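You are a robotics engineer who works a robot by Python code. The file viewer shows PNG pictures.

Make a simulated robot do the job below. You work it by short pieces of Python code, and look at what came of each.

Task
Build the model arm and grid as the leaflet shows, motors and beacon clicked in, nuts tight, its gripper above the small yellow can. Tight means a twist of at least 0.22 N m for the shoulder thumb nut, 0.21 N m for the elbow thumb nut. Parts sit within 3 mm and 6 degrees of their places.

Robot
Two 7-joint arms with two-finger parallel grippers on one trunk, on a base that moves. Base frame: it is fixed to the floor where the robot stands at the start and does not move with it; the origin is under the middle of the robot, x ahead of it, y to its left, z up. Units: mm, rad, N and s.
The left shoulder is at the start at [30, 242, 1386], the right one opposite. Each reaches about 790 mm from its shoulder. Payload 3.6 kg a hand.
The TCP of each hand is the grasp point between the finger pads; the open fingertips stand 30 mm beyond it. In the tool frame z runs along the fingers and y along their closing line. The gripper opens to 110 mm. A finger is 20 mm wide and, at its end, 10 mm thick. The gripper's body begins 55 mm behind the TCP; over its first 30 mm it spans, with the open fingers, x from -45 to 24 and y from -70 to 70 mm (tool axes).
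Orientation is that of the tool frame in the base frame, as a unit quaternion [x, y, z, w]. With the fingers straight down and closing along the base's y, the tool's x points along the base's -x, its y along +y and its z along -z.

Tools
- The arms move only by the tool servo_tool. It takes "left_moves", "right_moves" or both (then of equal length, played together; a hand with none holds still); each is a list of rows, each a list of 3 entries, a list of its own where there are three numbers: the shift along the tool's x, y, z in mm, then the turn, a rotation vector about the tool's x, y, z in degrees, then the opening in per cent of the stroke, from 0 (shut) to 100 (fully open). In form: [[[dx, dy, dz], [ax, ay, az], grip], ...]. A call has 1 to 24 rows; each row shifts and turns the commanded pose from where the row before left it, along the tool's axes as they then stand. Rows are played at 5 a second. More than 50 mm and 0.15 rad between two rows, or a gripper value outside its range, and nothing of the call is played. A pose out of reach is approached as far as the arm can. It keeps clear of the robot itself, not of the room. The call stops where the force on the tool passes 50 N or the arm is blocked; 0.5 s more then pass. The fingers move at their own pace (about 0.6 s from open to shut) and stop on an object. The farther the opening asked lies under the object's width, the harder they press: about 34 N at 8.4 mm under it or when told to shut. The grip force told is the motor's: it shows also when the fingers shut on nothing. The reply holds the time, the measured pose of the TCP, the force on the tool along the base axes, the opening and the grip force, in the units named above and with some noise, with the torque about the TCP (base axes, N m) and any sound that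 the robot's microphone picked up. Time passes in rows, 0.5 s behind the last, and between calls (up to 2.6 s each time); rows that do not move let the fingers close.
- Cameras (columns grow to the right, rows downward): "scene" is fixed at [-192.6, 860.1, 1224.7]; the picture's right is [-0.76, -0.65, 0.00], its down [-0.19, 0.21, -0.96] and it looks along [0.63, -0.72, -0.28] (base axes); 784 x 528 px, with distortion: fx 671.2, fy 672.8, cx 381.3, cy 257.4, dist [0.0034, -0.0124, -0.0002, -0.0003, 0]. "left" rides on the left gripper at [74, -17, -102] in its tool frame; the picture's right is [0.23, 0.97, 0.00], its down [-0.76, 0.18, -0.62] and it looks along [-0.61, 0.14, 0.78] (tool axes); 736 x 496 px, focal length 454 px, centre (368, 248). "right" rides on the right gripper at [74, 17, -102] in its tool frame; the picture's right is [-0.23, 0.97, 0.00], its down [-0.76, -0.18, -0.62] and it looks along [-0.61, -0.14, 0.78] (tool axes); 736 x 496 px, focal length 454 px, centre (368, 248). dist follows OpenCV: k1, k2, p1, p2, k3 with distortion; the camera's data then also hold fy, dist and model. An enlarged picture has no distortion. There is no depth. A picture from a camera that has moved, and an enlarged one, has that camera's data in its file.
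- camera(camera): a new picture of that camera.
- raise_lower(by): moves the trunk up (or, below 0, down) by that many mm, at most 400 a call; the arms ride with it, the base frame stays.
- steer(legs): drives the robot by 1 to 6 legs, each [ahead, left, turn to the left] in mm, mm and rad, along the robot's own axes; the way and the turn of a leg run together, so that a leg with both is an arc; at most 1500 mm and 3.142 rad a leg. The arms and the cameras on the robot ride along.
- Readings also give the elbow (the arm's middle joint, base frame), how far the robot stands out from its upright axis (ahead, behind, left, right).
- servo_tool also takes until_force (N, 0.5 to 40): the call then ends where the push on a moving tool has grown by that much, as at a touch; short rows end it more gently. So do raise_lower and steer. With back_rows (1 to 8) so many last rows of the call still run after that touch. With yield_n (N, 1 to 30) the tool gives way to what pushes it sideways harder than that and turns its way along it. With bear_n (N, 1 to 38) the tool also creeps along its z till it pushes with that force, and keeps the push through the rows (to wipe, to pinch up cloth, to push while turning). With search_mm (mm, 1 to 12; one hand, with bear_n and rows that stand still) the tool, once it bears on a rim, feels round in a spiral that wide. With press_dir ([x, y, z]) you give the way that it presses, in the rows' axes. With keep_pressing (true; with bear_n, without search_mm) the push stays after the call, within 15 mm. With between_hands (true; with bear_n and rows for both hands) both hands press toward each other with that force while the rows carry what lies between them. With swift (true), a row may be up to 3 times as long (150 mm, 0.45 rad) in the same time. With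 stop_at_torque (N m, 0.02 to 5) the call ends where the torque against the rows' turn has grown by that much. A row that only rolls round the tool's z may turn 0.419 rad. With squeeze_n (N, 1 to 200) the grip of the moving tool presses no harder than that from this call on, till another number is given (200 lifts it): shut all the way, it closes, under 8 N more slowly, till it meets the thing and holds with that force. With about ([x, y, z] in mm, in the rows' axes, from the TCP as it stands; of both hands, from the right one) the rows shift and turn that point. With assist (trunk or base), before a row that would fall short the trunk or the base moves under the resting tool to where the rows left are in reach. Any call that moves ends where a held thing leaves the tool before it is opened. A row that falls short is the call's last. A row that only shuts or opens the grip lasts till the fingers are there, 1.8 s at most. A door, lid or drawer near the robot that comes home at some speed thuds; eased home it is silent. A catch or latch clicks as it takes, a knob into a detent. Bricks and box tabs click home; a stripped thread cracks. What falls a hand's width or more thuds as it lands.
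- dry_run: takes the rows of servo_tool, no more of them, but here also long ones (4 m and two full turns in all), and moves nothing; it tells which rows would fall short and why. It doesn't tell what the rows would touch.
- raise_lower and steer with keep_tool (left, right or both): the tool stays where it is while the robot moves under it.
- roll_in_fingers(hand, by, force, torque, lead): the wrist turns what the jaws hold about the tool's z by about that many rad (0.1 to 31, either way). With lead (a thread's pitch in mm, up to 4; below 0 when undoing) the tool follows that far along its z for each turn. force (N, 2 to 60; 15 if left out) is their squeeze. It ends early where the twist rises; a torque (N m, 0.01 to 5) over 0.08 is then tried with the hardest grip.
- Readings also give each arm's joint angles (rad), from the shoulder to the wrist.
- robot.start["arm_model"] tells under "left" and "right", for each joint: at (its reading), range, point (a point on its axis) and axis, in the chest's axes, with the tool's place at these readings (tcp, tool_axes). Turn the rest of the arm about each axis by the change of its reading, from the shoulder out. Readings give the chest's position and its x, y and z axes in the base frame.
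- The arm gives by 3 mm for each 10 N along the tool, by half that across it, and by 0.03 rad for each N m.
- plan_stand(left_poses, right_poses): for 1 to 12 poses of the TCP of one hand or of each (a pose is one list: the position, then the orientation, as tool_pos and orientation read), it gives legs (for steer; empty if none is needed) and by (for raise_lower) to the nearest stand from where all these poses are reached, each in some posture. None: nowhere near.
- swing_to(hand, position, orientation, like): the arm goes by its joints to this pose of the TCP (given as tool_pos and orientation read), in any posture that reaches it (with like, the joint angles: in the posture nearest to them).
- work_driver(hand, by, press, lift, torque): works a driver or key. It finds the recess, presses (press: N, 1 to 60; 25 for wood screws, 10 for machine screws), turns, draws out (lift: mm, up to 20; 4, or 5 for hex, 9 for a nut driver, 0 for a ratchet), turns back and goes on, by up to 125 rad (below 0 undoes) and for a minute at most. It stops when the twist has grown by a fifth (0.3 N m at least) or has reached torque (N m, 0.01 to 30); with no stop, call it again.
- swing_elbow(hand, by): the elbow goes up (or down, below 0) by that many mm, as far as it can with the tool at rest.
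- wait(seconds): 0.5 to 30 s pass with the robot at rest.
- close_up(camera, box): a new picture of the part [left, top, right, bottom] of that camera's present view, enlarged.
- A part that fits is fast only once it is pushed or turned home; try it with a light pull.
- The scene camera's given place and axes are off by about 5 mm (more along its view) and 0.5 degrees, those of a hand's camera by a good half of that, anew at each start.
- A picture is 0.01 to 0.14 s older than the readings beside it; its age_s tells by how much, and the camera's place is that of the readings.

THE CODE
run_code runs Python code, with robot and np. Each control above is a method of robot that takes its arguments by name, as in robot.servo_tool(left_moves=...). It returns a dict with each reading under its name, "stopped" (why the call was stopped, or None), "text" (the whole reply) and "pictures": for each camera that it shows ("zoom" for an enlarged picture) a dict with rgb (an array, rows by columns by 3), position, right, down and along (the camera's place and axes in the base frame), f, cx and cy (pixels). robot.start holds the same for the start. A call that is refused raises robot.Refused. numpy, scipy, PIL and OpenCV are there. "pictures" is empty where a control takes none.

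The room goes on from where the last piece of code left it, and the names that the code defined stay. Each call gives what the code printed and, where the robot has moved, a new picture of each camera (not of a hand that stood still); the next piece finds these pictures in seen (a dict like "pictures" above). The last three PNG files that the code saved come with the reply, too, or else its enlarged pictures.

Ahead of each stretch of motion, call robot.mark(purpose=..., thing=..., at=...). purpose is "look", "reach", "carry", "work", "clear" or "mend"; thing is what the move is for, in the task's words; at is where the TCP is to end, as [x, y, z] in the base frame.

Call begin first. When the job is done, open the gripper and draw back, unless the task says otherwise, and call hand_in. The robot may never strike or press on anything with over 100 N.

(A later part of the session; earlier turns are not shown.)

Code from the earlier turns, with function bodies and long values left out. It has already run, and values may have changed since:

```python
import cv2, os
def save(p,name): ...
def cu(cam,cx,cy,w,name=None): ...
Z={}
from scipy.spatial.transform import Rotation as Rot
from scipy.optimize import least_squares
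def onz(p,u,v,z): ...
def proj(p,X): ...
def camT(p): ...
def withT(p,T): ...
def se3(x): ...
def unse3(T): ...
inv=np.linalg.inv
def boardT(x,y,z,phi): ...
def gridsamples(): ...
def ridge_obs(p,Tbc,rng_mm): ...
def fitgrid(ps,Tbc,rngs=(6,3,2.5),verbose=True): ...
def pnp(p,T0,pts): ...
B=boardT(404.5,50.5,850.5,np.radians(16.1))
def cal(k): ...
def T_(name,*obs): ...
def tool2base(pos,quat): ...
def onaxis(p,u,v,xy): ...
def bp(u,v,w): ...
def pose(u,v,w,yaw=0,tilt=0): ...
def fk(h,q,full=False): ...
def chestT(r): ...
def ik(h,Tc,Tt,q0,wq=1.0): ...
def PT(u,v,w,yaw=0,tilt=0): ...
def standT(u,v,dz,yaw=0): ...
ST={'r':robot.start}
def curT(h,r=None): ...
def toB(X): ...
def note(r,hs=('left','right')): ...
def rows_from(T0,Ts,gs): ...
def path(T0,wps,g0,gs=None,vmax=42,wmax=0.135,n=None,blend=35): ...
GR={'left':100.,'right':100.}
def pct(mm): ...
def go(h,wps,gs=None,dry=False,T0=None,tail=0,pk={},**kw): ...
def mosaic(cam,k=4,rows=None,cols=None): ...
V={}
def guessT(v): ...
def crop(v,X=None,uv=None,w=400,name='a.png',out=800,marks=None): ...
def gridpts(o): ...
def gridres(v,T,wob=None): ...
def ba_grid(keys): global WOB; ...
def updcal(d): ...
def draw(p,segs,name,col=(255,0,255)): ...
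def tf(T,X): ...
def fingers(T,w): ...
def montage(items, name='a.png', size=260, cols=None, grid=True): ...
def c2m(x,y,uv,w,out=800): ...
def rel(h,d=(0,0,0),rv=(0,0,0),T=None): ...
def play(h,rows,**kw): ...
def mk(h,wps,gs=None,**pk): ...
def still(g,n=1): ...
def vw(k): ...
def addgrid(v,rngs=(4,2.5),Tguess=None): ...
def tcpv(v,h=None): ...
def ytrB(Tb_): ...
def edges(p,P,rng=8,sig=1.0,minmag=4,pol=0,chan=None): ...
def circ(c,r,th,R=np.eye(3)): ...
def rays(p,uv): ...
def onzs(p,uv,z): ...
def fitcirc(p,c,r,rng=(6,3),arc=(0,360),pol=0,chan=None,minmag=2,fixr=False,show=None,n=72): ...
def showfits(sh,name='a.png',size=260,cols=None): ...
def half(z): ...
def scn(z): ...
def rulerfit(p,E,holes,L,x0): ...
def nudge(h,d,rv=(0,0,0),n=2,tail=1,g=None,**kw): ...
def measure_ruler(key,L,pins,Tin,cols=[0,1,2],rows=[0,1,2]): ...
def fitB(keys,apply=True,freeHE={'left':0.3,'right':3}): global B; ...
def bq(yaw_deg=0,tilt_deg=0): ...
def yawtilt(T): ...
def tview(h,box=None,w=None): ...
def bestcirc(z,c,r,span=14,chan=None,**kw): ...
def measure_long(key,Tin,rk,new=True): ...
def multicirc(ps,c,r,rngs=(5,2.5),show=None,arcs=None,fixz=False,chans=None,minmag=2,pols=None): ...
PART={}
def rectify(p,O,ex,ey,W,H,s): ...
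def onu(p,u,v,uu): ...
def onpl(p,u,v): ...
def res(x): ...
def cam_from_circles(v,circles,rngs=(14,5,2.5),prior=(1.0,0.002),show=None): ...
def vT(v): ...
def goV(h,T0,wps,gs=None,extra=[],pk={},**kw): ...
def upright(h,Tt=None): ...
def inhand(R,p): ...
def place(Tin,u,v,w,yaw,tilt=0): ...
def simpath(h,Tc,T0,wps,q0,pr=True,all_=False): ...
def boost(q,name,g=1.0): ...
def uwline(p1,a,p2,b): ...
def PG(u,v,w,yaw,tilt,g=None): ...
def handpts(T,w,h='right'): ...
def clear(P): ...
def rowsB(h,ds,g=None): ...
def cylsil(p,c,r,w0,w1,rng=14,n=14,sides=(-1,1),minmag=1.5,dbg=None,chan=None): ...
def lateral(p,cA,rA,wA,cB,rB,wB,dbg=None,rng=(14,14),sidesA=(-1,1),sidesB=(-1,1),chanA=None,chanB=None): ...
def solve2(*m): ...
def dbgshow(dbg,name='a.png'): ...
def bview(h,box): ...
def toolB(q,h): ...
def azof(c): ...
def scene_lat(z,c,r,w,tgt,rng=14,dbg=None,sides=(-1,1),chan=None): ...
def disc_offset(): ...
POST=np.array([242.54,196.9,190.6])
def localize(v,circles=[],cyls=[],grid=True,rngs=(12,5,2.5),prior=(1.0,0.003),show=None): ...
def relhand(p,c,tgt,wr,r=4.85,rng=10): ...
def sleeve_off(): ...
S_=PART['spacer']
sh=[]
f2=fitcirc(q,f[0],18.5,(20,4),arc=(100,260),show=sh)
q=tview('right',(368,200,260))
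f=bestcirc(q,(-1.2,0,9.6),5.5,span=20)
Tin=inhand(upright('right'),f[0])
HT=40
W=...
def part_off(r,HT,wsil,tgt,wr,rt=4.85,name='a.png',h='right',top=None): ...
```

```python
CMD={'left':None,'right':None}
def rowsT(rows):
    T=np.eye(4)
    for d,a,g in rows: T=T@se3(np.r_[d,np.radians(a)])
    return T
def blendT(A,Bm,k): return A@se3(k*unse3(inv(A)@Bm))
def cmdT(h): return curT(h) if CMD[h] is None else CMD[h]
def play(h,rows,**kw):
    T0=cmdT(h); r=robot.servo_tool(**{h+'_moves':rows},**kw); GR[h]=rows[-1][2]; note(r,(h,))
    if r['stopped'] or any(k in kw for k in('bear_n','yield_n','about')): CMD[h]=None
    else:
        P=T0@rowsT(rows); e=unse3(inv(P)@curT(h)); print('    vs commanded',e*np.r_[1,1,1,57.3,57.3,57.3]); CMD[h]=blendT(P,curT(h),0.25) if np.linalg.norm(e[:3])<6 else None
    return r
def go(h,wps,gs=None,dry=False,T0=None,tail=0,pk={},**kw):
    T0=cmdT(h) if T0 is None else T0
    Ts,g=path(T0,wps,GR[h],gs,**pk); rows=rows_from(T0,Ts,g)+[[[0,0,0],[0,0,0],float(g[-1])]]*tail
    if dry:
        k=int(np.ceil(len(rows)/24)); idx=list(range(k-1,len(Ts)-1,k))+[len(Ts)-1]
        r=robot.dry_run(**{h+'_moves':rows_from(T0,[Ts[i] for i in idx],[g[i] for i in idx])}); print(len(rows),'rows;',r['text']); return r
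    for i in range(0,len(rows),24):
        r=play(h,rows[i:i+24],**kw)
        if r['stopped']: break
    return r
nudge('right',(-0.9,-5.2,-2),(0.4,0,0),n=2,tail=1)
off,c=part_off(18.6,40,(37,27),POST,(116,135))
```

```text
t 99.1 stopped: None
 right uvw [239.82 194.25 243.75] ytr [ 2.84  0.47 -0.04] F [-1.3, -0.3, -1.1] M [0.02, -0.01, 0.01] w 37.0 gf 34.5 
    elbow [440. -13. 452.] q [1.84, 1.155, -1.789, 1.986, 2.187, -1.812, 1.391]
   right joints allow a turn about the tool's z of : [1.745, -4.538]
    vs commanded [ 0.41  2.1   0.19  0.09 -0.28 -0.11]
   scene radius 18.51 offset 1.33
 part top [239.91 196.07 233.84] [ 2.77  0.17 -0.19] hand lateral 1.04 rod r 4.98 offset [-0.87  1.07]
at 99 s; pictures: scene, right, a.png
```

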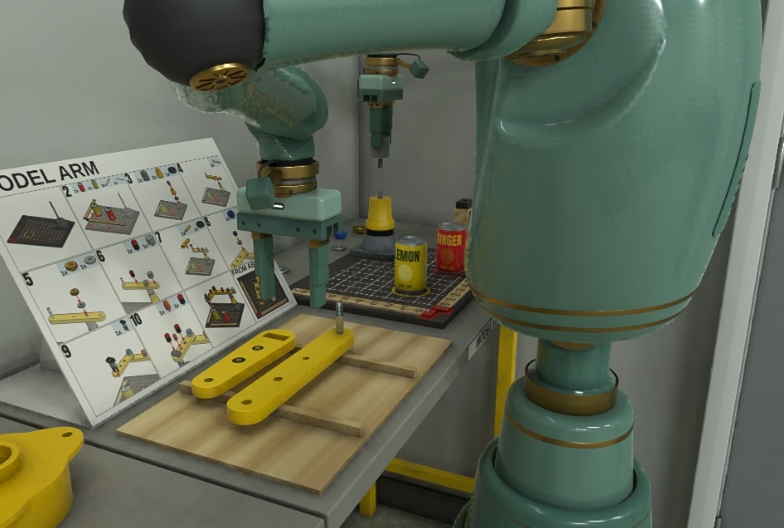

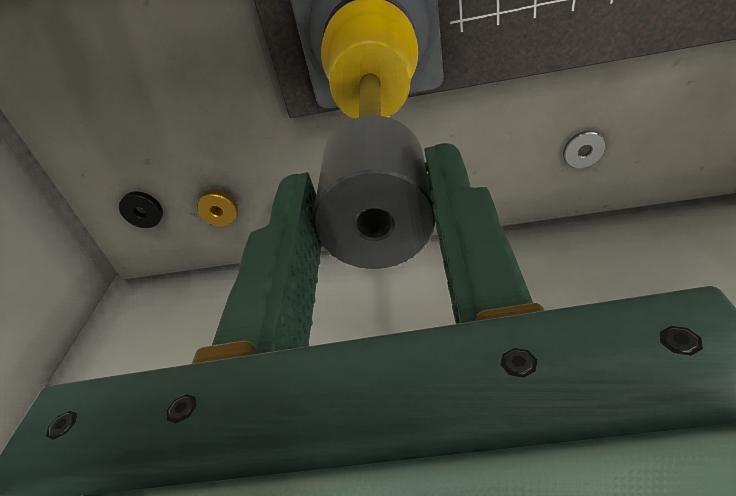

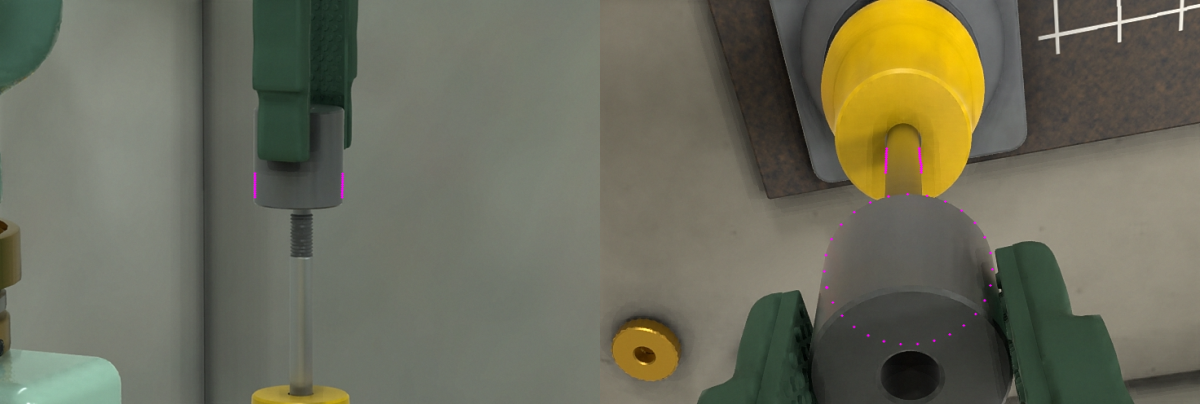

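```python
r=play('right',rowsB('right',[(0.35,-0.8,-0.5),(0,0,-2.5),(0,0,-3)]+[(0,0,-11)]*6+[(0,0,-3.5)]*4),until_force=12)
z=scn(cu('scene',380,185,150,'a.png'))
```

```text
t 101.5 stopped: stopped in row 6 (right hand): the force on the tool changed by as much as was asked; the commanded pose now lies on the row's line, as far along as the tool got
 right uvw [241.41 192.96 219.95] ytr [ 2.84  0.45 -0.16] F [-0.3, 0.4, -0.6] M [0.01, -0.01, 0.05] w 37.0 gf 34.1 
    elbow [443. -16. 442.] q [1.78, 1.161, -1.792, 1.991, 2.115, -1.754, 1.368]
   right joints allow a turn about the tool's z of : [1.745, -4.538]
   stopped in row 6 (right hand) : the force on the tool changed by as much as was asked; the commanded pose now lies on the row's line, as far along as the tool got
at 101 s; pictures: scene, right, a.png
```

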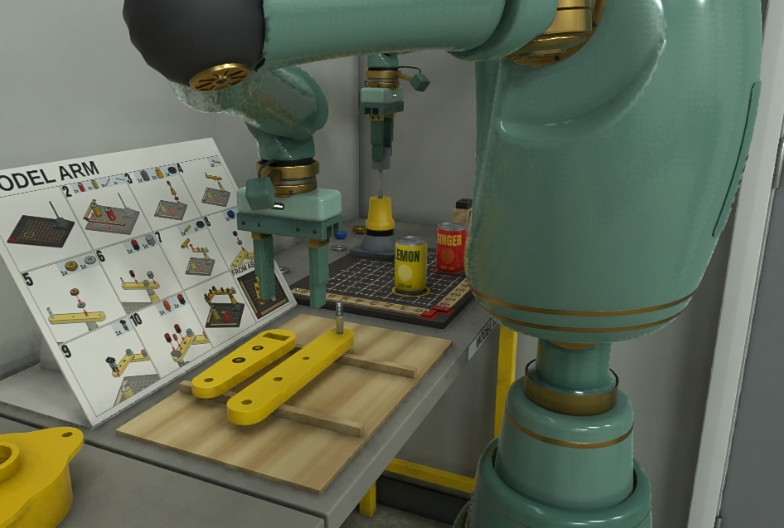

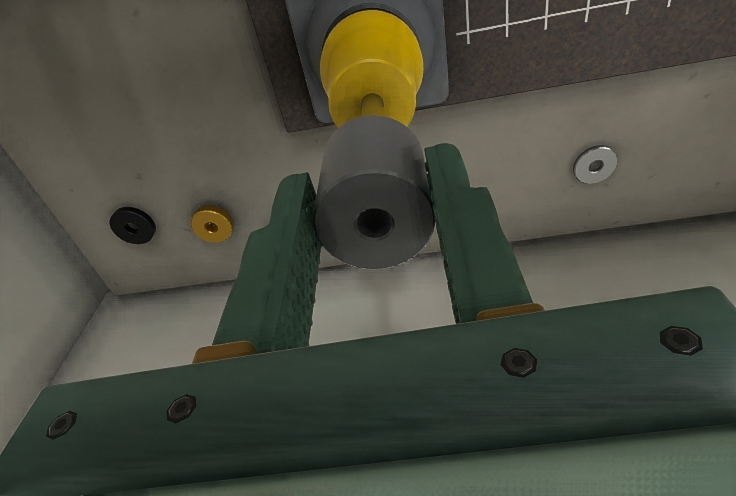

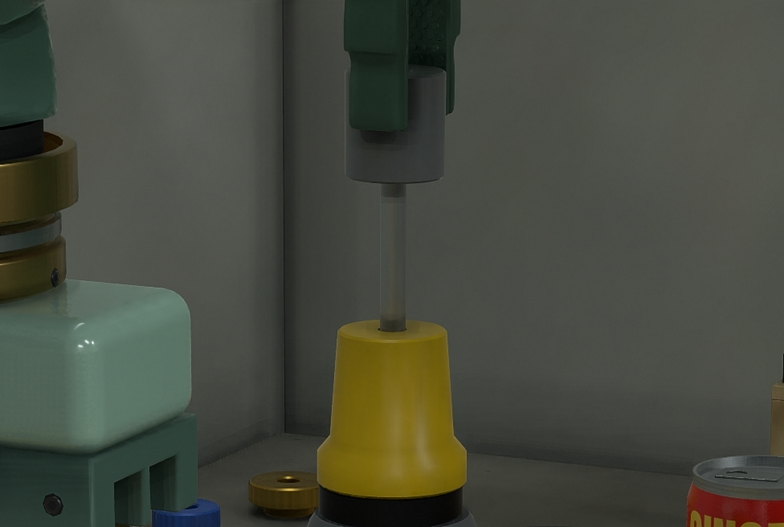

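```python
off,c=part_off(18.6,40,(37,27),POST,(114,122))
```

```text
scene radius 18.45 offset -0.59
 part top [240.7  194.81 210.24] [ 2.78  0.2  -0.08] hand lateral -0.09 rod r 4.92 offset [-0.01 -0.65]
at 101 s; pictures: a.png
```

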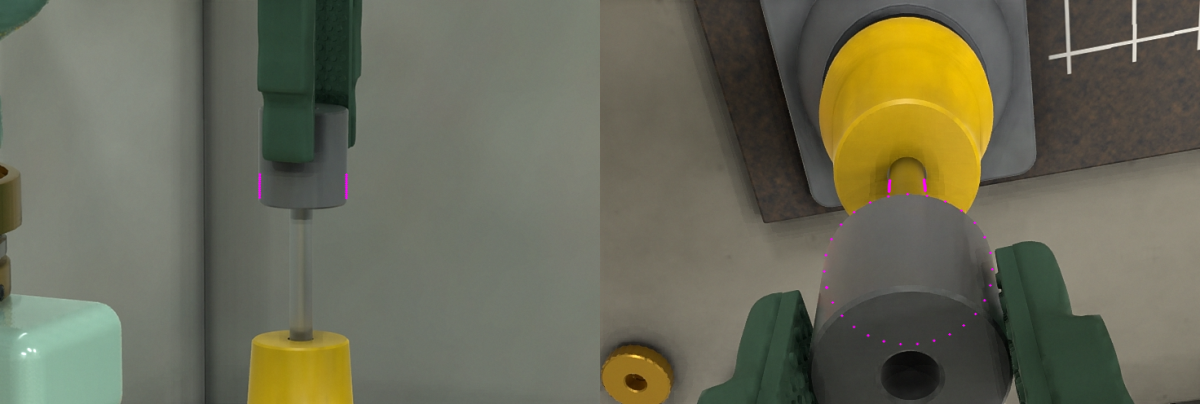

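```python
r=play('right',rowsB('right',[(0,0.4,0),(0,0,-2.5),(0,0,-3)]+[(0,0,-11)]*4+[(0,0,-3.5)]*4),until_force=12)
z=scn(cu('scene',380,185,150,'a.png'))
```

```text
t 104.9 stopped: None
 right uvw [241.93 193.44 161.35] ytr [ 2.84  0.47 -0.04] F [1.3, -0.2, 9.2] M [-0.02, 0.07, 0.02] w 37.0 gf 34.2 
    elbow [439. -10. 418.] q [1.632, 1.14, -1.806, 1.955, 1.939, -1.599, 1.306]
   right joints allow a turn about the tool's z of : [1.745, -4.363]
    vs commanded [-0.1  -0.53 -4.9  -0.11 -0.02  0.  ]
at 105 s; pictures: scene, right, a.png
```

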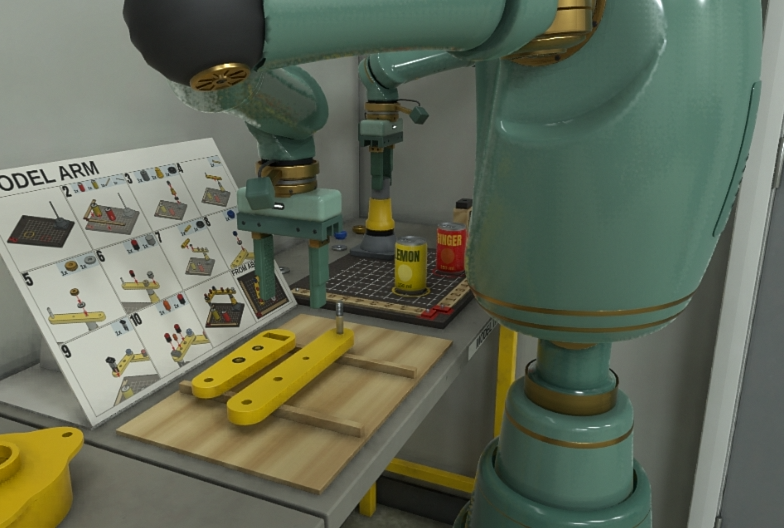

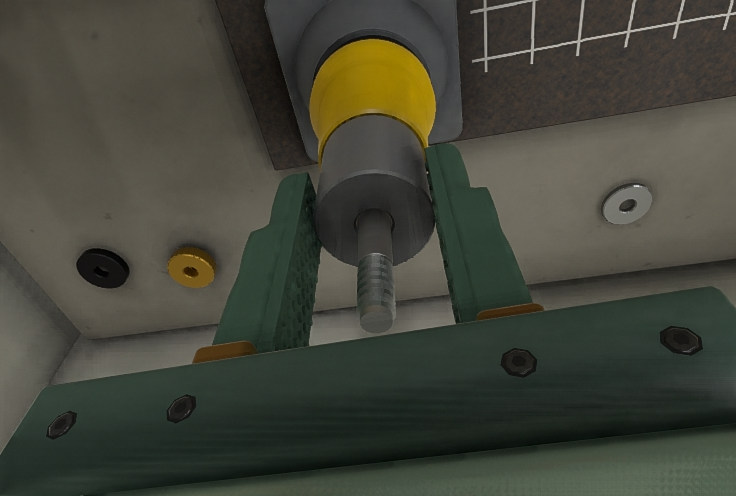

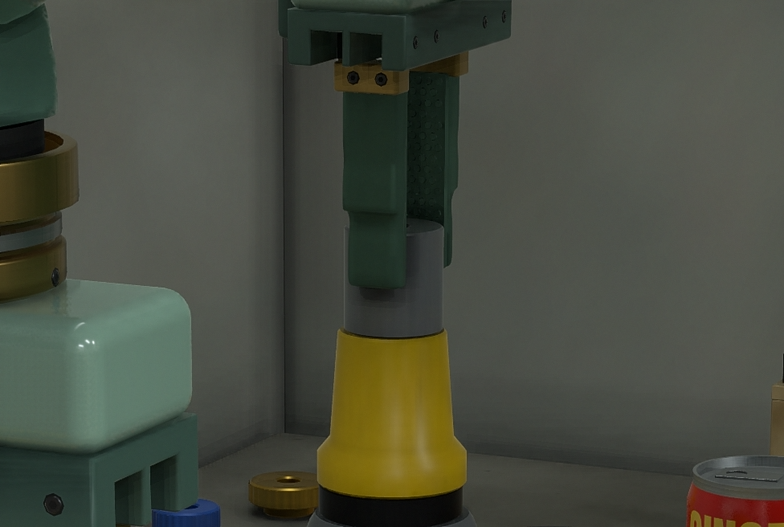

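```python
robot.mark(purpose='clear',thing='grey spacer',at=bp(250,240,180).tolist())
play('right',[[[0,0,-2],[0,0,0],pct(52)]]); CMD['right']=None
A_=PART['washA']
W=[PT(243,205,175,4),PT(250,250,180,18),PT(A_[0],A_[1],150,42),PT(A_[0],A_[1],95,46),PT(A_[0],A_[1],32,46)]
Ts,_=path(curT('right'),W,0,blend=20)
def stackclear(P):
    r=np.where(P[:,2]<40,45,np.where(P[:,2]<70,29,np.where(P[:,2]<152,23,5))); return np.hypot(np.maximum(np.hypot(P[:,0]-POST[0],P[:,1]-POST[1])-r,0),np.maximum(P[:,2]-191,0)).min()
def densehand(T,w,h='right'):
    sy=17 if h=='right' else -15; g=lambda a,b,n:np.linspace(a,b,n)
    P=[[x,y,z] for x in(-10,0,10) for y in(-w/2-15,-w/2,w/2,w/2+15) for z in g(-50,30,6)]+[[x,y,z] for x in g(-45,24,5) for y in g(-62,62,9) for z in(-55,-80,-105)]+[[85+a,sy+b,-112+c_] for a in(-22,0,22) for b in(-20,0,20) for c_ in(-22,0,22)]
    return tf(T,P)
print([round(stackclear(densehand(inv(B)@T,50))) for T in Ts+[PT(A_[0],A_[1],19,46)]])
simpath('right',chestT(ST['r']),curT('right'),W,ST['r']['right_joint angles'])
r=go('right',W,dry=True,pk=dict(blend=20))
```

```text
t 105.6 stopped: None
 right uvw [241.05 192.55 158.85] ytr [ 2.84  0.36 -0.02] F [-0.6, 0.4, 0.5] M [0.03, 0.0, -0.01] w 51.9 gf 0.1 
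    elbow [439. -10. 417.] q [1.627, 1.141, -1.808, 1.958, 1.934, -1.593, 1.306]
   right joints allow a turn about the tool's z of : [1.745, -4.363]
    vs commanded [ 0.8   0.53  0.82 -0.1   0.1   0.  ]
[1, 2, 15, 25, 35, 43, 41, 23, 23, 23, 23]
right end q [ 1.28  0.78 -1.65  1.17  1.84 -1.37  0.07] max err 0.0 elbow [362.  57. 340.] max elbow u 435 max|q7| 1.26 max q4 1.91
10 rows; every row is in reach
at 106 s; pictures: scene, right
```

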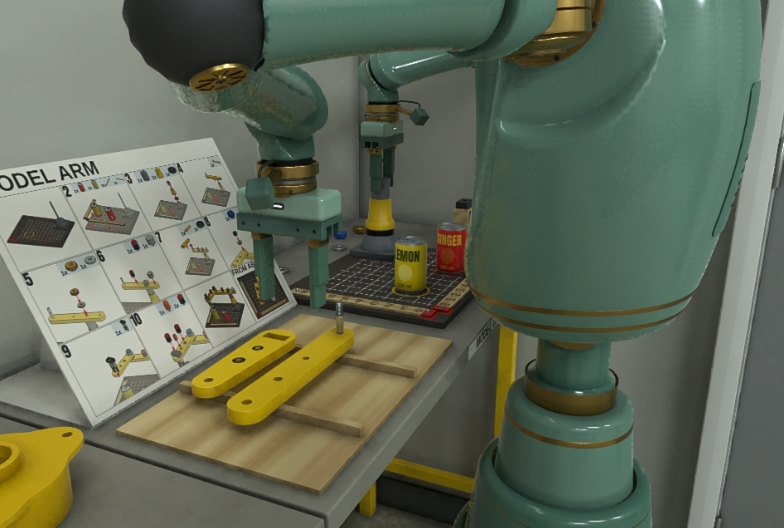

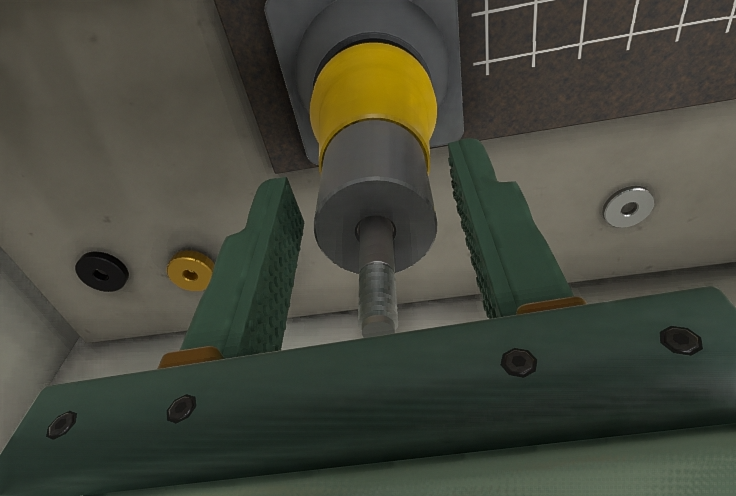

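```python
robot.mark(purpose='reach',thing='washer for the shoulder',at=bp(A_[0],A_[1],19).tolist())
go('right',W,[pct(52),pct(50),pct(48),pct(48),pct(48)],pk=dict(blend=20))
q=bview('right',(368,130,260)); sh=[]; f=bestcirc(q,A_,5.5,span=40,show=sh); f2=fitcirc(q,f[0],16.3,(8,3),arc=(50,220),show=sh); print(f,f2); print('tcp',toolB(q,'right')[:3,3])
draw(q,[circ(s_[1],s_[2],np.linspace(0,6.3,50)) for s_ in sh],'a.png')
uv=proj(vw('S0'),A_+[0,0,10])/4; z=scn(cu('scene',uv[0],uv[1],130)); draw(z,fingers(toolB(q,'right'),48),'b.png')
```

```text
t 108.0 stopped: None
 right uvw [268.26 306.47  34.96] ytr [45.83 -0.26  0.19] F [-0.3, -0.1, 0.3] M [-0.04, -0.01, 0.01] w 47.9 gf 0.1 
    elbow [363.  59. 341.] q [1.297, 0.778, -1.667, 1.162, 1.861, -1.379, 0.059]
   right joints allow a turn about the tool's z of : [2.967, -2.967]
    vs commanded [-0.52 -3.35 -2.96 -0.19  0.26  0.17]
(array([264.89, 303.62,  -7.6 ]), np.float64(5.464764491921951), np.float64(0.04469306839719845), 59) (array([264.6 , 304.02,  -7.6 ]), np.float64(16.2697258632394), np.float64(0.0680024680991043), 71)
tcp [268.41 305.89  34.67]
at 108 s; pictures: scene, right, a.png, b.png
```

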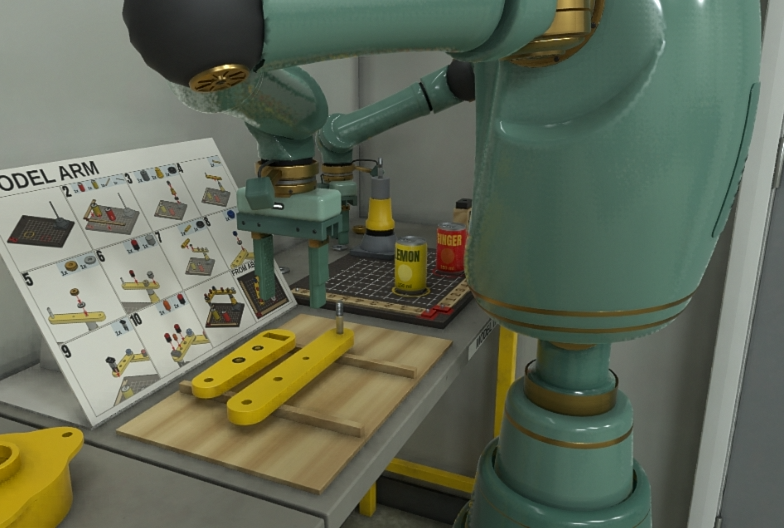

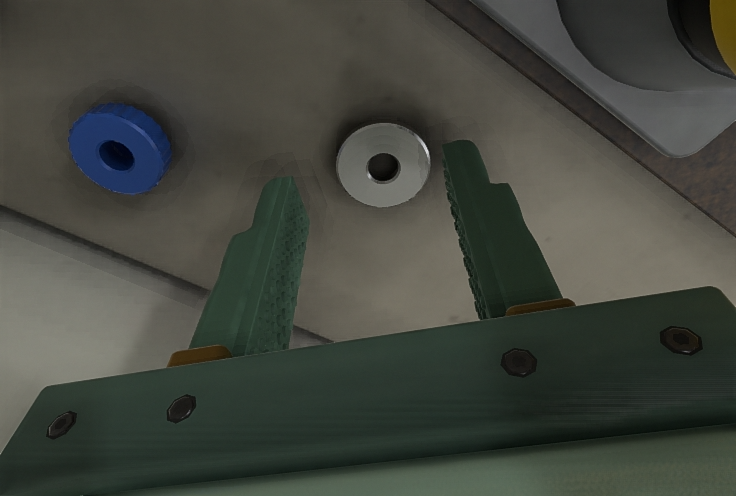

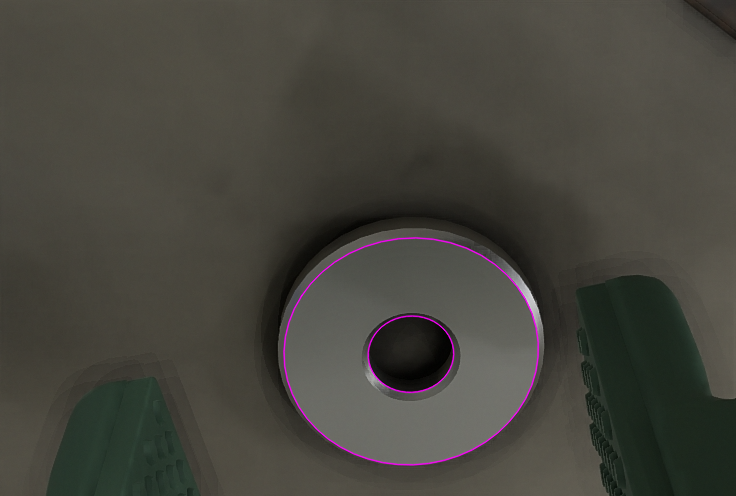

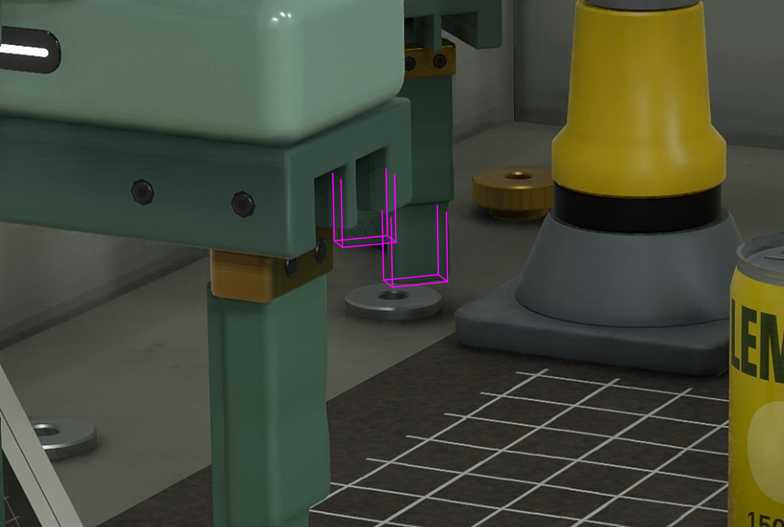

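```python
r=play('right',rowsB('right',[(-2.2,-1.2,-4),(-1.4,-.8,-5),(0,0,-4),(0,0,-1.8),(0,0,-1.0)])+still(GR['right']),until_force=6)
q=tview('right',(368,170,200)); sh=[]; f=bestcirc(q,(0,0,26.5),5.5,span=30,show=sh); f2=fitcirc(q,f[0],16.3,(8,3),arc=(100,260),show=sh); print(f,f2,'z by size',-103.5+(26.5+103.5)*16.28/f2[1])
z=scn(cu('scene',uv[0],uv[1],130)); save(cv2.resize(z['rgb'][200:380,280:520],None,fx=3,fy=3,interpolation=cv2.INTER_CUBIC),'b.png')
```

```text
t 109.3 stopped: None
 right uvw [263.62 302.28  17.16] ytr [45.68 -0.22  0.03] F [0.9, 0.8, 1.0] M [-0.01, -0.06, -0.03] w 47.9 gf 0.0 
    elbow [355.  60. 336.] q [1.264, 0.756, -1.667, 1.138, 1.834, -1.34, 0.051]
   right joints allow a turn about the tool's z of : [2.967, -2.967]
    vs commanded [ 0.43 -0.18 -0.23  0.02  0.16  0.28]
(array([ 0.2 , -1.02, 26.5 ]), np.float64(5.514578681921273), np.float64(0.10116732685471137), 71) (array([-0.39, -1.15, 26.5 ]), np.float64(16.362254896845815), np.float64(0.1270375489118653), 72) z by size 25.84647536923427
at 109 s; pictures: scene, right, b.png
```

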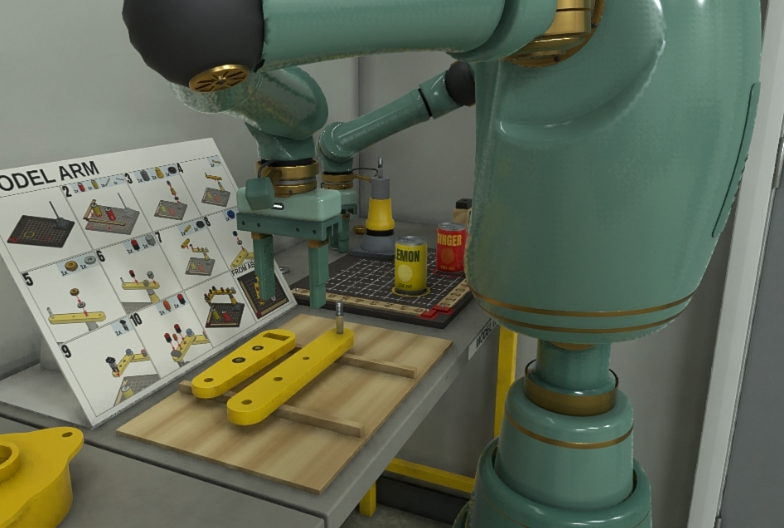

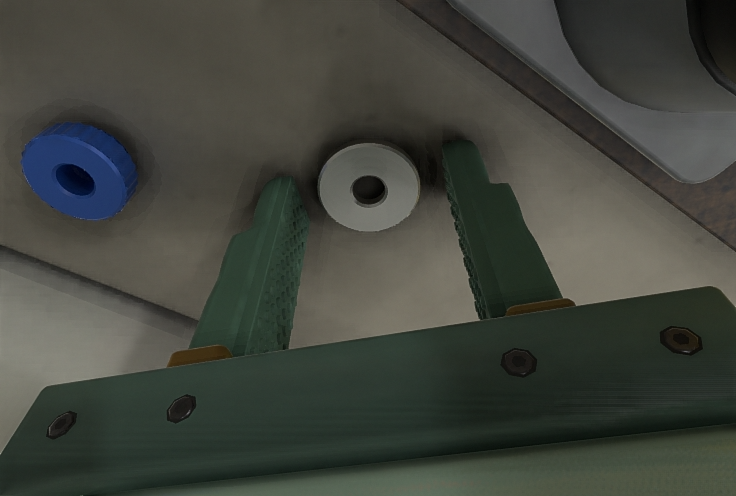

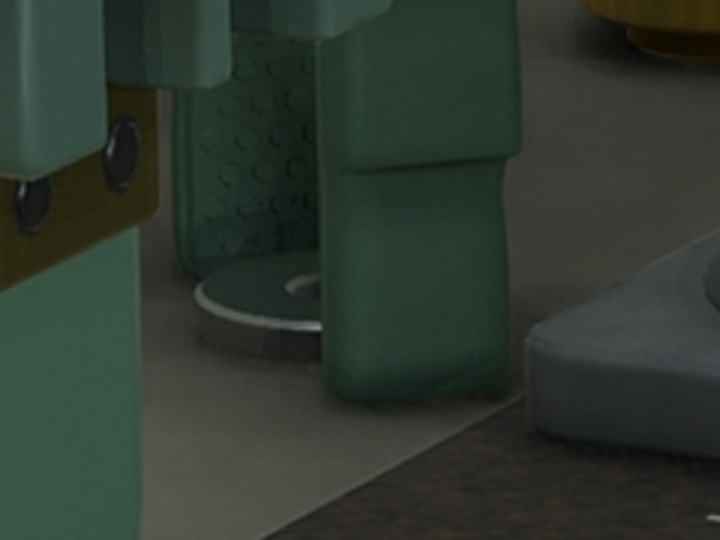

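```python
play('right',[[[0,-0.6,-0.3],[0,0,0],pct(36)]]+still(pct(22),2))
q=tview('right',(368,170,200)); f2=fitcirc(q,(0,0,26),16.3,(12,3),arc=(100,260)); zz=-103.5+(26+103.5)*16.28/f2[1]; f2=fitcirc(q,onz(q,*proj(q,f2[0]),zz),16.3,(4,3),arc=(100,260)); print('washer in hand',f2)
TinW=inhand(upright('right'),f2[0])
s4=scn(Z['s4']); s6=scn(Z['s6']); s5=scn(Z['s5']); sh=[]; LK={}
LK['stud']=multicirc([vw('L0'),vw('L1'),s5],(-211,47.4,67.5),3.9,(6,2),show=sh,minmag=1)
LK['mot']=multicirc([vw('L0'),vw('S0')],(-299.3,47.8,22.6),4.5,(6,2),show=sh,minmag=1)
LK['h1']=multicirc([vw('L0'),vw('L1'),vw('S0')],(-295.7,121.5,20.5),8.5,(6,2),show=sh)
LK['h2']=multicirc([vw('L0'),vw('S0')],(-336,121.6,20.5),9.5,(6,2),show=sh)
wt=LK['mot'][0][2]
LK['post']=bestcirc(s6,onz(s6,336,50,wt),5.5,span=4,show=sh); LK['cw']=bestcirc(s6,onz(s6,192,157,wt),5.5,span=4,show=sh)
LK['elb']=bestcirc(vw('S0'),onz(s4,153,250,LK['h1'][0][2]),5.5,span=4,show=sh)
for k in LK: print(k,LK[k][:3])
l2=half(withT(Z['l2'],V['L0']['T'])); print('slot',[onz(l2,*p_,LK['h1'][0][2]).round(1) for p_ in[(346,298),(398,295),(366,403),(319,405)]])
print('upper arm edges',onz(l2,700,14,wt),onz(l2,700,165,wt),onz(l2,300,41,wt),onz(l2,300,181,wt))
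showfits(sh,'a.png',size=170,cols=7)
```

```text
t 110.5 stopped: None
 right uvw [264.43 304.03  17.06] ytr [45.77 -0.22  0.03] F [-0.6, -0.4, 0.3] M [-0.03, 0.0, -0.02] w 32.0 gf 33.8 
    elbow [355.  62. 333.] q [1.264, 0.754, -1.665, 1.133, 1.834, -1.342, 0.049]
   left_mean force : [-0.03, 0.11, 0.08]
   right_mean force : [-0.39, -0.48, 1.23]
   right joints allow a turn about the tool's z of : [2.967, -2.967]
    vs commanded [-0.31 -1.35  0.23  0.01  0.12  0.11]
washer in hand (array([ 0.04, -0.17, 25.85]), np.float64(16.279745689783592), np.float64(0.14204781049049015), 70)
stud (array([-210.57,   47.61,   67.42]), np.float64(3.98), np.float64(0.12))
mot (array([-298.69,   47.99,   21.8 ]), np.float64(4.41), np.float64(0.26))
h1 (array([-295.04,  121.58,   20.04]), np.float64(7.26), np.float64(0.08))
h2 (array([-335.06,  121.57,   20.04]), np.float64(8.25), np.float64(0.06))
post (array([-360.69,   48.42,   21.8 ]), np.float64(5.316343960864298), np.float64(0.11737696459837432))
cw (array([-420.76,   48.6 ,   21.8 ]), np.float64(5.5017969823102595), np.float64(0.17577694369898833))
elb (array([-393.7 ,  120.87,   20.04]), np.float64(5.3416433640796575), np.float64(0.18321543751782027))
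slot [array([-245. ,  103.6,   20. ]), array([-260.9,  103.5,   20. ]), array([-261. ,  139.5,   20. ]), array([-245.8,  139.3,   20. ])]
upper arm edges [-319.19   27.91   21.8 ] [-336.36   68.3    21.8 ] [-211.97   28.84   21.8 ] [-221.22   66.62   21.8 ]
at 111 s; pictures: scene, right, a.png
```

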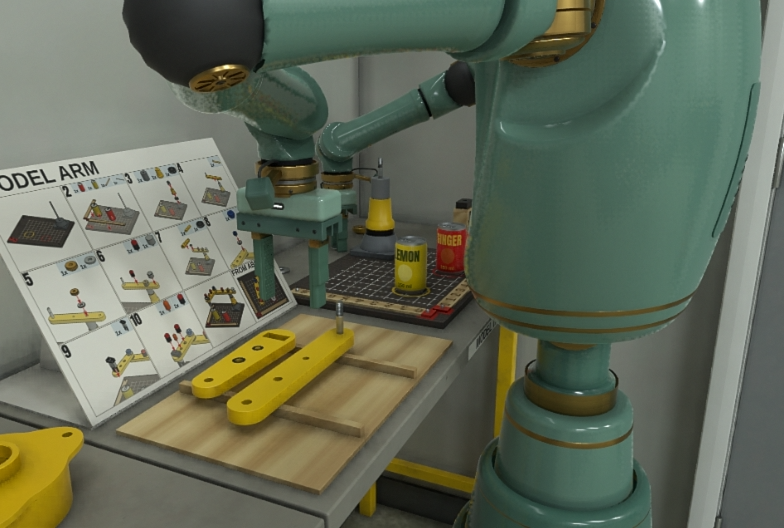

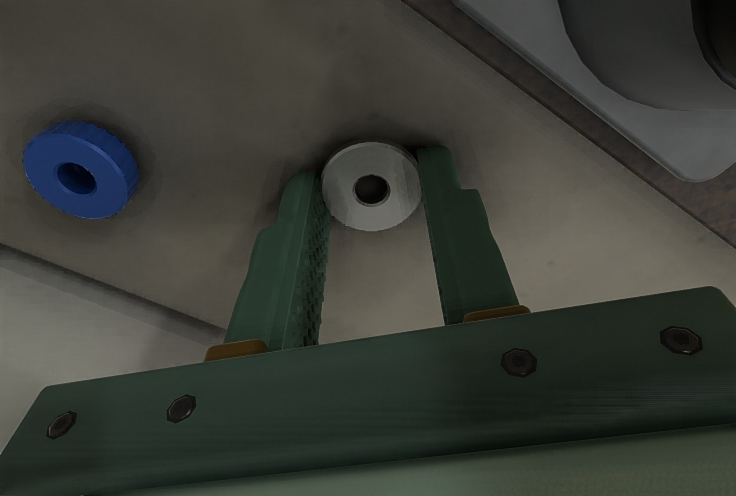

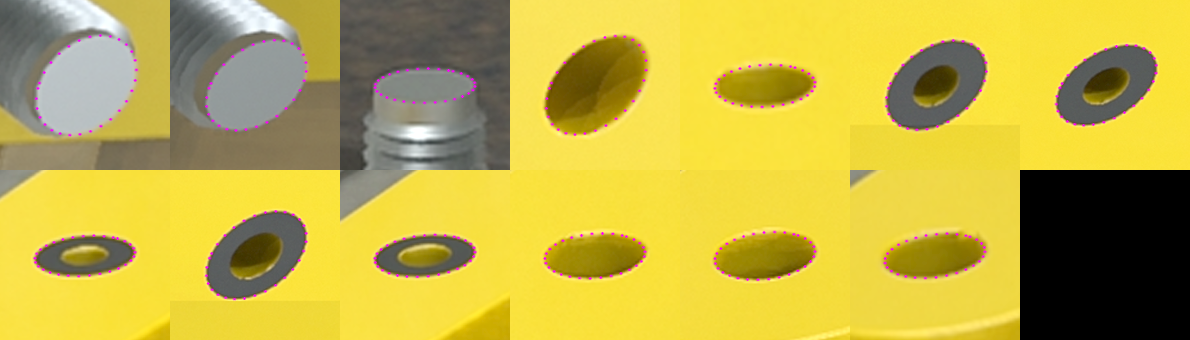

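```python
GL=np.array([0,0,18.4]); TL=-25; TH1=184.8; GD_=37
def PL(u,v,w,yaw,tilt=TL): return PG(u,v,w,yaw,tilt,GL)
gx,gy=POST[:2]+GD_*np.array([np.cos(np.radians(TH1)),np.sin(np.radians(TH1))]); yF=-90.3+(TH1+0.3)-360; print(gx,gy,yF)
Wp=[PL(-323.7,48.2,70,-90.3),PL(-323.7,48.2,13,-90.3)]
Wc=[PL(-320,50,100,-95),PL(-220,90,165,-140),PL(-90,130,205,-190),PL(50,170,218,-240),PL(gx-20,gy-2,222,yF),PL(gx,gy,220,yF),PL(gx,gy,207,yF)]
Tc=chestT(ST['r'])
q_=simpath('left',Tc,curT('left'),Wp,ST['r']['left_joint angles'])
q_=simpath('left',Tc,Wp[-1],Wc+[PL(gx,gy,161,yF)],q_,all_=True)
```

```text
205.66976420776834 193.80391979670432 -265.2
left end q [ 1.31  0.68 -2.04  2.12  1.59 -1.97  0.65] max err 0.0 elbow [-495.   28.  329.] max elbow u -495 max|q7| 0.7 max q4 2.39
[-315.   48.   49.] [ 1.35  0.69 -2.03  2.17  1.65 -2.01  0.67] 0.0 [-498.   29.  340.]
[-313.   49.   89.] [ 1.43  0.71 -1.99  2.27  1.77 -2.1   0.7 ] 0.0 [-504.   32.  362.]
[-305.   52.  118.] [ 1.5   0.7  -1.97  2.33  1.86 -2.16  0.7 ] 0.0 [-501.   38.  378.]
[-290.   57.  131.] [ 1.52  0.66 -1.95  2.35  1.89 -2.19  0.65] 0.0 [-490.   48.  385.]
[-274.   63.  142.] [ 1.54  0.61 -1.93  2.37  1.9  -2.21  0.58] 0.0 [-478.   57.  389.]
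[-258.   69.  153.] [ 1.55  0.57 -1.9   2.37  1.91 -2.24  0.5 ] 0.0 [-467.   64.  393.]
[-241.   75.  164.] [ 1.56  0.54 -1.87  2.38  1.91 -2.25  0.4 ] 0.0 [-458.   70.  396.]
[-225.   80.  175.] [ 1.56  0.51 -1.82  2.38  1.91 -2.27  0.3 ] 0.0 [-449.   75.  397.]
[-208.   86.  184.] [ 1.55  0.48 -1.78  2.38  1.9  -2.28  0.19] 0.0 [-440.   79.  395.]
[-189.   92.  190.] [ 1.53  0.45 -1.73  2.36  1.88 -2.29  0.06] 0.0 [-431.   82.  389.]
[-170.   98.  196.] [ 1.5   0.42 -1.68  2.34  1.86 -2.3  -0.07] 0.0 [-423.   85.  382.]
[-152.  104.  202.] [ 1.47  0.39 -1.62  2.32  1.83 -2.3  -0.22] 0.0 [-415.   86.  373.]
[-133.  109.  208.] [ 1.43  0.36 -1.57  2.3   1.8  -2.29 -0.38] 0.0 [-407.   87.  363.]
[-114.  115.  214.] [ 1.39  0.34 -1.51  2.26  1.76 -2.28 -0.55] 0.0 [-398.   88.  353.]
[-96. 121. 220.] [ 1.35  0.3  -1.45  2.23  1.73 -2.25 -0.74] 0.0 [-389.   88.  343.]
[-76. 127. 223.] [ 1.33  0.27 -1.41  2.18  1.69 -2.2  -0.93] 0.0 [-378.   88.  336.]
[-56. 134. 225.] [ 1.33  0.24 -1.4   2.12  1.64 -2.1  -1.13] 0.0 [-369.   90.  336.]
[-35. 141. 227.] [ 1.35  0.21 -1.4   2.06  1.61 -2.   -1.33] 0.0 [-359.   94.  340.]
[-15. 147. 229.] [ 1.37  0.17 -1.41  1.99  1.59 -1.88 -1.53] 0.0 [-349.   97.  348.]
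[  5. 154. 231.] [ 1.4   0.14 -1.42  1.91  1.59 -1.77 -1.73] 0.0 [-338.  101.  357.]
[ 26. 160. 233.] [ 1.43  0.1  -1.44  1.82  1.61 -1.67 -1.93] 0.0 [-325.  104.  366.]
[ 52. 167. 235.] [ 1.48  0.03 -1.47  1.7   1.65 -1.56 -2.14] 0.0 [-305.  106.  378.]
[ 89. 175. 236.] [ 1.47 -0.08 -1.45  1.52  1.69 -1.53 -2.35] 0.0 [-271.  104.  378.]
[129. 182. 237.] [ 1.53 -0.21 -1.5   1.3   1.79 -1.42 -2.61] 0.0 [-231.   99.  396.]
[169. 189. 237.] [ 1.54 -0.36 -1.5   1.03  1.88 -1.4  -2.86] 0.0 [-184.   84.  401.]
[193. 193. 220.] [ 1.54 -0.37 -1.57  1.02  1.87 -1.25 -2.96] 17.6 [-182.   82.  397.]
[198. 193. 192.] [ 1.45 -0.37 -1.57  1.01  1.78 -1.22 -2.97] 22.0 [-181.   79.  374.]
[198. 193. 178.] [ 1.41 -0.37 -1.56  1.    1.73 -1.22 -2.97] 22.8 [-181.   77.  363.]
left end q [ 1.41 -0.37 -1.56  1.    1.73 -1.22 -2.97] max err 22.8 elbow [-181.   77.  363.] max elbow u -181 max|q7| 2.97 max q4 2.38
at 111 s; pictures: none, as the robot has not moved
```

```python
def turnT(a,d=(0,0)):
    x,y,_=ST['r']['robot x, y, heading']; T=np.eye(4); T[:3,:3]=Rot.from_euler('z',a,degrees=True).as_matrix(); T[:2,3]=np.array([x,y])-T[:2,:2]@[x,y]+B[:2,:2]@np.array(d,float); return T
q0=simpath('left',Tc,curT('left'),Wp+[PL(-300,55,115,-100)],ST['r']['left_joint angles'])
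for a in (-12,-15,-18):
  for TH_ in (184.8,195):
    gx,gy=POST[:2]+GD_*np.array([np.cos(np.radians(TH_)),np.sin(np.radians(TH_))]); yF=-90.3+(TH_+0.3)-360
    Tt_=turnT(a); Ts0=Tt_@PL(-300,55,115,-100)
    Wc=[PL(-90,135,205,-185),PL(50,170,218,-235),PL(gx-20,gy-2,222,yF),PL(gx,gy,220,yF),PL(gx,gy,207,yF),PL(gx,gy,161,yF)]
    print(a,TH_,end=' '); simpath('left',Tt_@Tc,Ts0,Wc,q0)
```

```text
left end q [ 1.53  0.66 -1.95  2.34  1.93 -2.19  0.72] max err 0.0 elbow [-491.   48.  386.] max elbow u -491 max|q7| 0.72 max q4 2.39
-12 184.8 left end q [ 1.39 -0.18 -1.47  1.12  1.68 -1.36 -2.8 ] max err 0.0 elbow [-164.  122.  353.] max elbow u -164 max|q7| 2.8 max q4 2.39
-12 195 left end q [ 1.4  -0.18 -1.51  1.19  1.59 -1.36 -2.52] max err 0.0 elbow [-165.  123.  355.] max elbow u -165 max|q7| 2.52 max q4 2.39
-15 184.8 left end q [ 1.38 -0.11 -1.47  1.2   1.66 -1.37 -2.74] max err 0.0 elbow [-167.  137.  351.] max elbow u -167 max|q7| 2.74 max q4 2.42
-15 195 left end q [ 1.44 -0.11 -1.57  1.27  1.61 -1.32 -2.46] max err 0.0 elbow [-166.  140.  366.] max elbow u -166 max|q7| 2.46 max q4 2.42
-18 184.8 left end q [ 1.36 -0.03 -1.44  1.27  1.63 -1.4  -2.68] max err 0.0 elbow [-169.  150.  345.] max elbow u -169 max|q7| 2.68 max q4 2.45
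-18 195 left end q [ 1.43 -0.03 -1.54  1.34  1.58 -1.35 -2.4 ] max err 0.0 elbow [-167.  154.  361.] max elbow u -167 max|q7| 2.4 max q4 2.45
at 111 s; pictures: none, as the robot has not moved
```

```python
def go2(WL,WR,gl=None,gr=None,pkl={},pkr={},dry=False,tail=0):
    TL0,TR0=cmdT('left'),cmdT('right')
    n=max(len(path(TL0,WL,0,**pkl)[0]),len(path(TR0,WR,0,**pkr)[0]))
    a,ga=path(TL0,WL,GR['left'],gl,**{**pkl,'n':n}); b,gb=path(TR0,WR,GR['right'],gr,**{**pkr,'n':n})
    rl=rows_from(TL0,a,ga)+still(float(ga[-1]),tail); rr=rows_from(TR0,b,gb)+still(float(gb[-1]),tail)
    if dry:
        r=robot.dry_run(left_moves=rl[:24],right_moves=rr[:24]); print(n,'rows',r['text']); return r
    for i in range(0,len(rl),24):
        r=robot.servo_tool(left_moves=rl[i:i+24],right_moves=rr[i:i+24]); GR['left']=rl[i:i+24][-1][2]; GR['right']=rr[i:i+24][-1][2]
        if r['stopped']: break
    note(r)
    for h,Tn in(('left',a[-1]),('right',b[-1])): CMD[h]=None if r['stopped'] else blendT(Tn,curT(h),0.25)
    return r
WR=[PT(A_[0]+3,A_[1]+2,150,46),PT(300,282,240,35)]
r=go2(Wp,WR,dry=True)
if 'every row' in r['text']:
    robot.mark(purpose='reach',thing='upper arm link',at=Wp[-1][:3,3].tolist())
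    go2(Wp,WR,pkl=dict(blend=20))
    V['L12']=mosaic('left',rows=[0,1,2],cols=[1,2]); v=V['L12']; v['T']=guessT(v); sh=[]
    cam_from_circles(v,[((-298.7,48,21.9),4.4,(0,360)),((-360.7,48.3,21.9),5.33,(0,360))],rngs=(30,10,3),show=sh,prior=(2,.002)); Tt=tcpv(v); print('G',tf(Tt,GL),ytrB(Tt)); showfits(sh,'a.png')
```

```text
7 rows every row is in reach
t 112.5 stopped: None
 left uvw [-316.49   48.23   31.13] ytr [-90.25 -25.     0.07] F [-0.3, 0.4, -0.3] M [-0.02, -0.03, 0.04] w 57.9 gf 0.0 
    elbow [-488.   39.  345.] q [1.377, 0.644, -2.128, 2.117, 1.581, -1.881, 0.653]
 right uvw [299.76 283.74 240.14] ytr [35.16  0.03  0.02] F [0.6, 0.6, 0.5] M [-0.01, -0.01, -0.01] w 32.0 gf 34.0 
    elbow [419.  19. 439.] q [1.709, 1.033, -1.655, 1.508, 2.197, -1.869, 0.508]
   left joints allow a turn about the tool's z of : [3.665, -2.269]
   right joints allow a turn about the tool's z of : [2.618, -3.665]
cam fix [ 1.85 -1.53 -0.47 -0.    0.    0.  ] med 0.47
G [[-323.15   49.37   13.03]] [-90.27 -24.99   0.12]
at 113 s; pictures: scene, right, left, a.png
```

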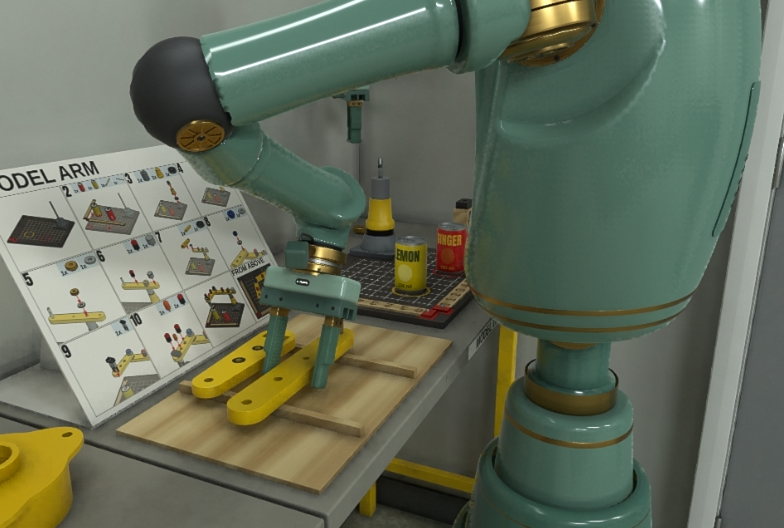

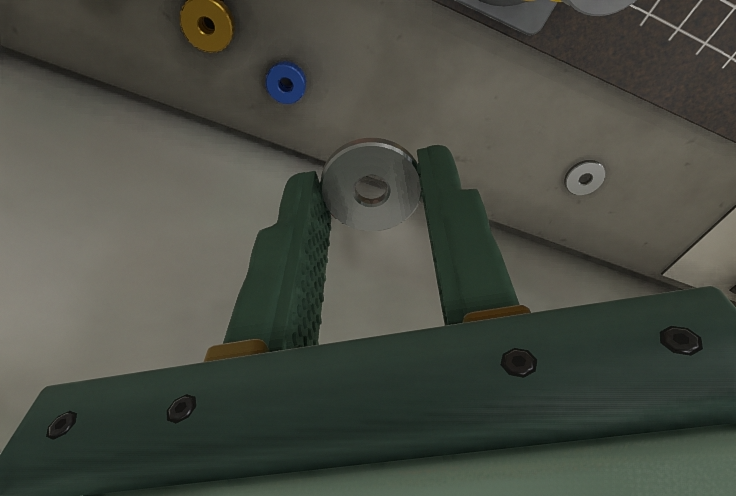

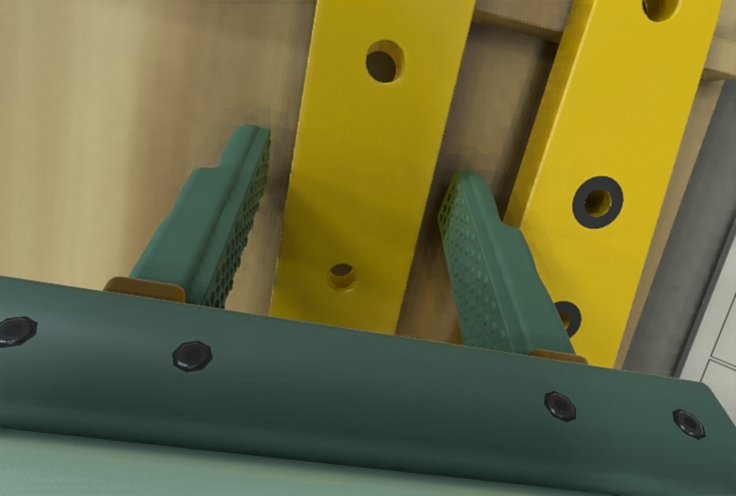

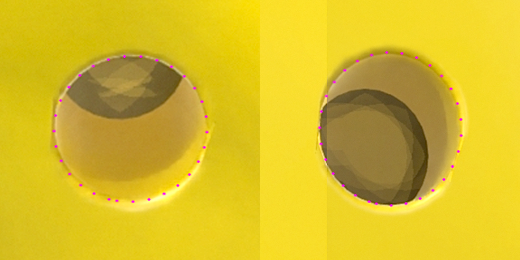

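```python
play('left',rowsB('left',[(0,-1.0,0)],pct(52))+still(pct(26),2))
Rl=upright('left'); 
def link_inhand(guess,feats,h='left',names=None):
    """fit a link's pose in the tool from two holes (x along link, top face z=0) and both top edges"""
    q=tview(h,(368,170,520)); T=guess.copy(); sh=[]
    for rg in (12,4,2.5):
        D=[]
        for c,r in feats:
            P=tf(T,circ(c,r,np.linspace(0,2*np.pi,48))); e,nn,ii=edges(q,P,rg,minmag=1.5); D.append((circ(c,r,np.linspace(0,2*np.pi,48))[ii],e,nn))
        def res(x):
            Tx=T@se3(x); y=unse3(inv(guess)@Tx); return np.concatenate([((proj(q,tf(Tx,P))-e)*nn).sum(1) for P,e,nn in D]+[y[3:5]/0.002,y[:3]/3])
        s=least_squares(res,np.zeros(6),loss='soft_l1',f_scale=.5,x_scale=[1,1,1,.003,.003,.003]); T=T@se3(s.x)
    draw(q,[tf(T,circ(c,r,np.linspace(0,6.3,40))) for c,r in feats],'a.png'); print('in-hand change',unse3(inv(guess)@T)*np.r_[1,1,1,57.3,57.3,57.3],np.median(np.abs(s.fun)).round(2)); return T
# link frame: origin at the pivot hole's top, x toward the counterweight, z down
guess=inv(tcpv(V['L12']))@inv(B)@PT(-360.7,48.3+1.0,21.9,-90.3)
UF=[((0,0,0),5.33),((-62,0,0),4.42)]
TinU=link_inhand(guess,UF); print(unse3(TinU)*np.r_[1,1,1,57.3,57.3,57.3])
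robot.mark(purpose='carry',thing='upper arm link',at=place(TinU,POST[0],POST[1],170,-265.2)[:3,3].tolist())
go('left',[PL(-323,48.5,60,-90.3),PL(-300,55,115,-100)],pk=dict(blend=20))
TinU2=link_inhand(TinU,UF)
```

```text
t 113.5 stopped: None
 left uvw [-315.87   47.85   28.93] ytr [-90.23 -24.91   0.15] F [0.1, 0.0, -0.7] M [-0.04, 0.02, 0.0] w 39.6 gf 33.9 
    elbow [-487.   37.  346.] q [1.379, 0.644, -2.129, 2.122, 1.581, -1.881, 0.656]
   left_mean force : [-0.35, 0.5, 1.4]
   right_mean force : [0.12, 0.22, -0.33]
   left joints allow a turn about the tool's z of : [3.665, -2.269]
    vs commanded [-0.64  0.67  0.93 -0.1  -0.09 -0.05]
in-hand change [ 0.5  -0.16  0.31  0.    0.04 -0.1 ] 0.41
[ 38.1   -0.43  26.72   0.13 -24.95  -0.09]
t 115.0 stopped: None
 left uvw [-292.15   50.22  130.52] ytr [-100.26  -25.15    0.02] F [0.4, -0.3, -1.8] M [0.01, 0.01, 0.02] w 39.9 gf 33.9 
    elbow [-478.   59.  415.] q [1.655, 0.606, -2.096, 2.351, 1.866, -2.012, 0.682]
   left joints allow a turn about the tool's z of : [4.014, -2.443]
    vs commanded [-1.2  -3.34  0.72 -0.13  0.15  0.24]
in-hand change [-0.08 -0.13 -0.12 -0.    0.04 -0.03] 0.35
at 115 s; pictures: scene, left, a.png
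```

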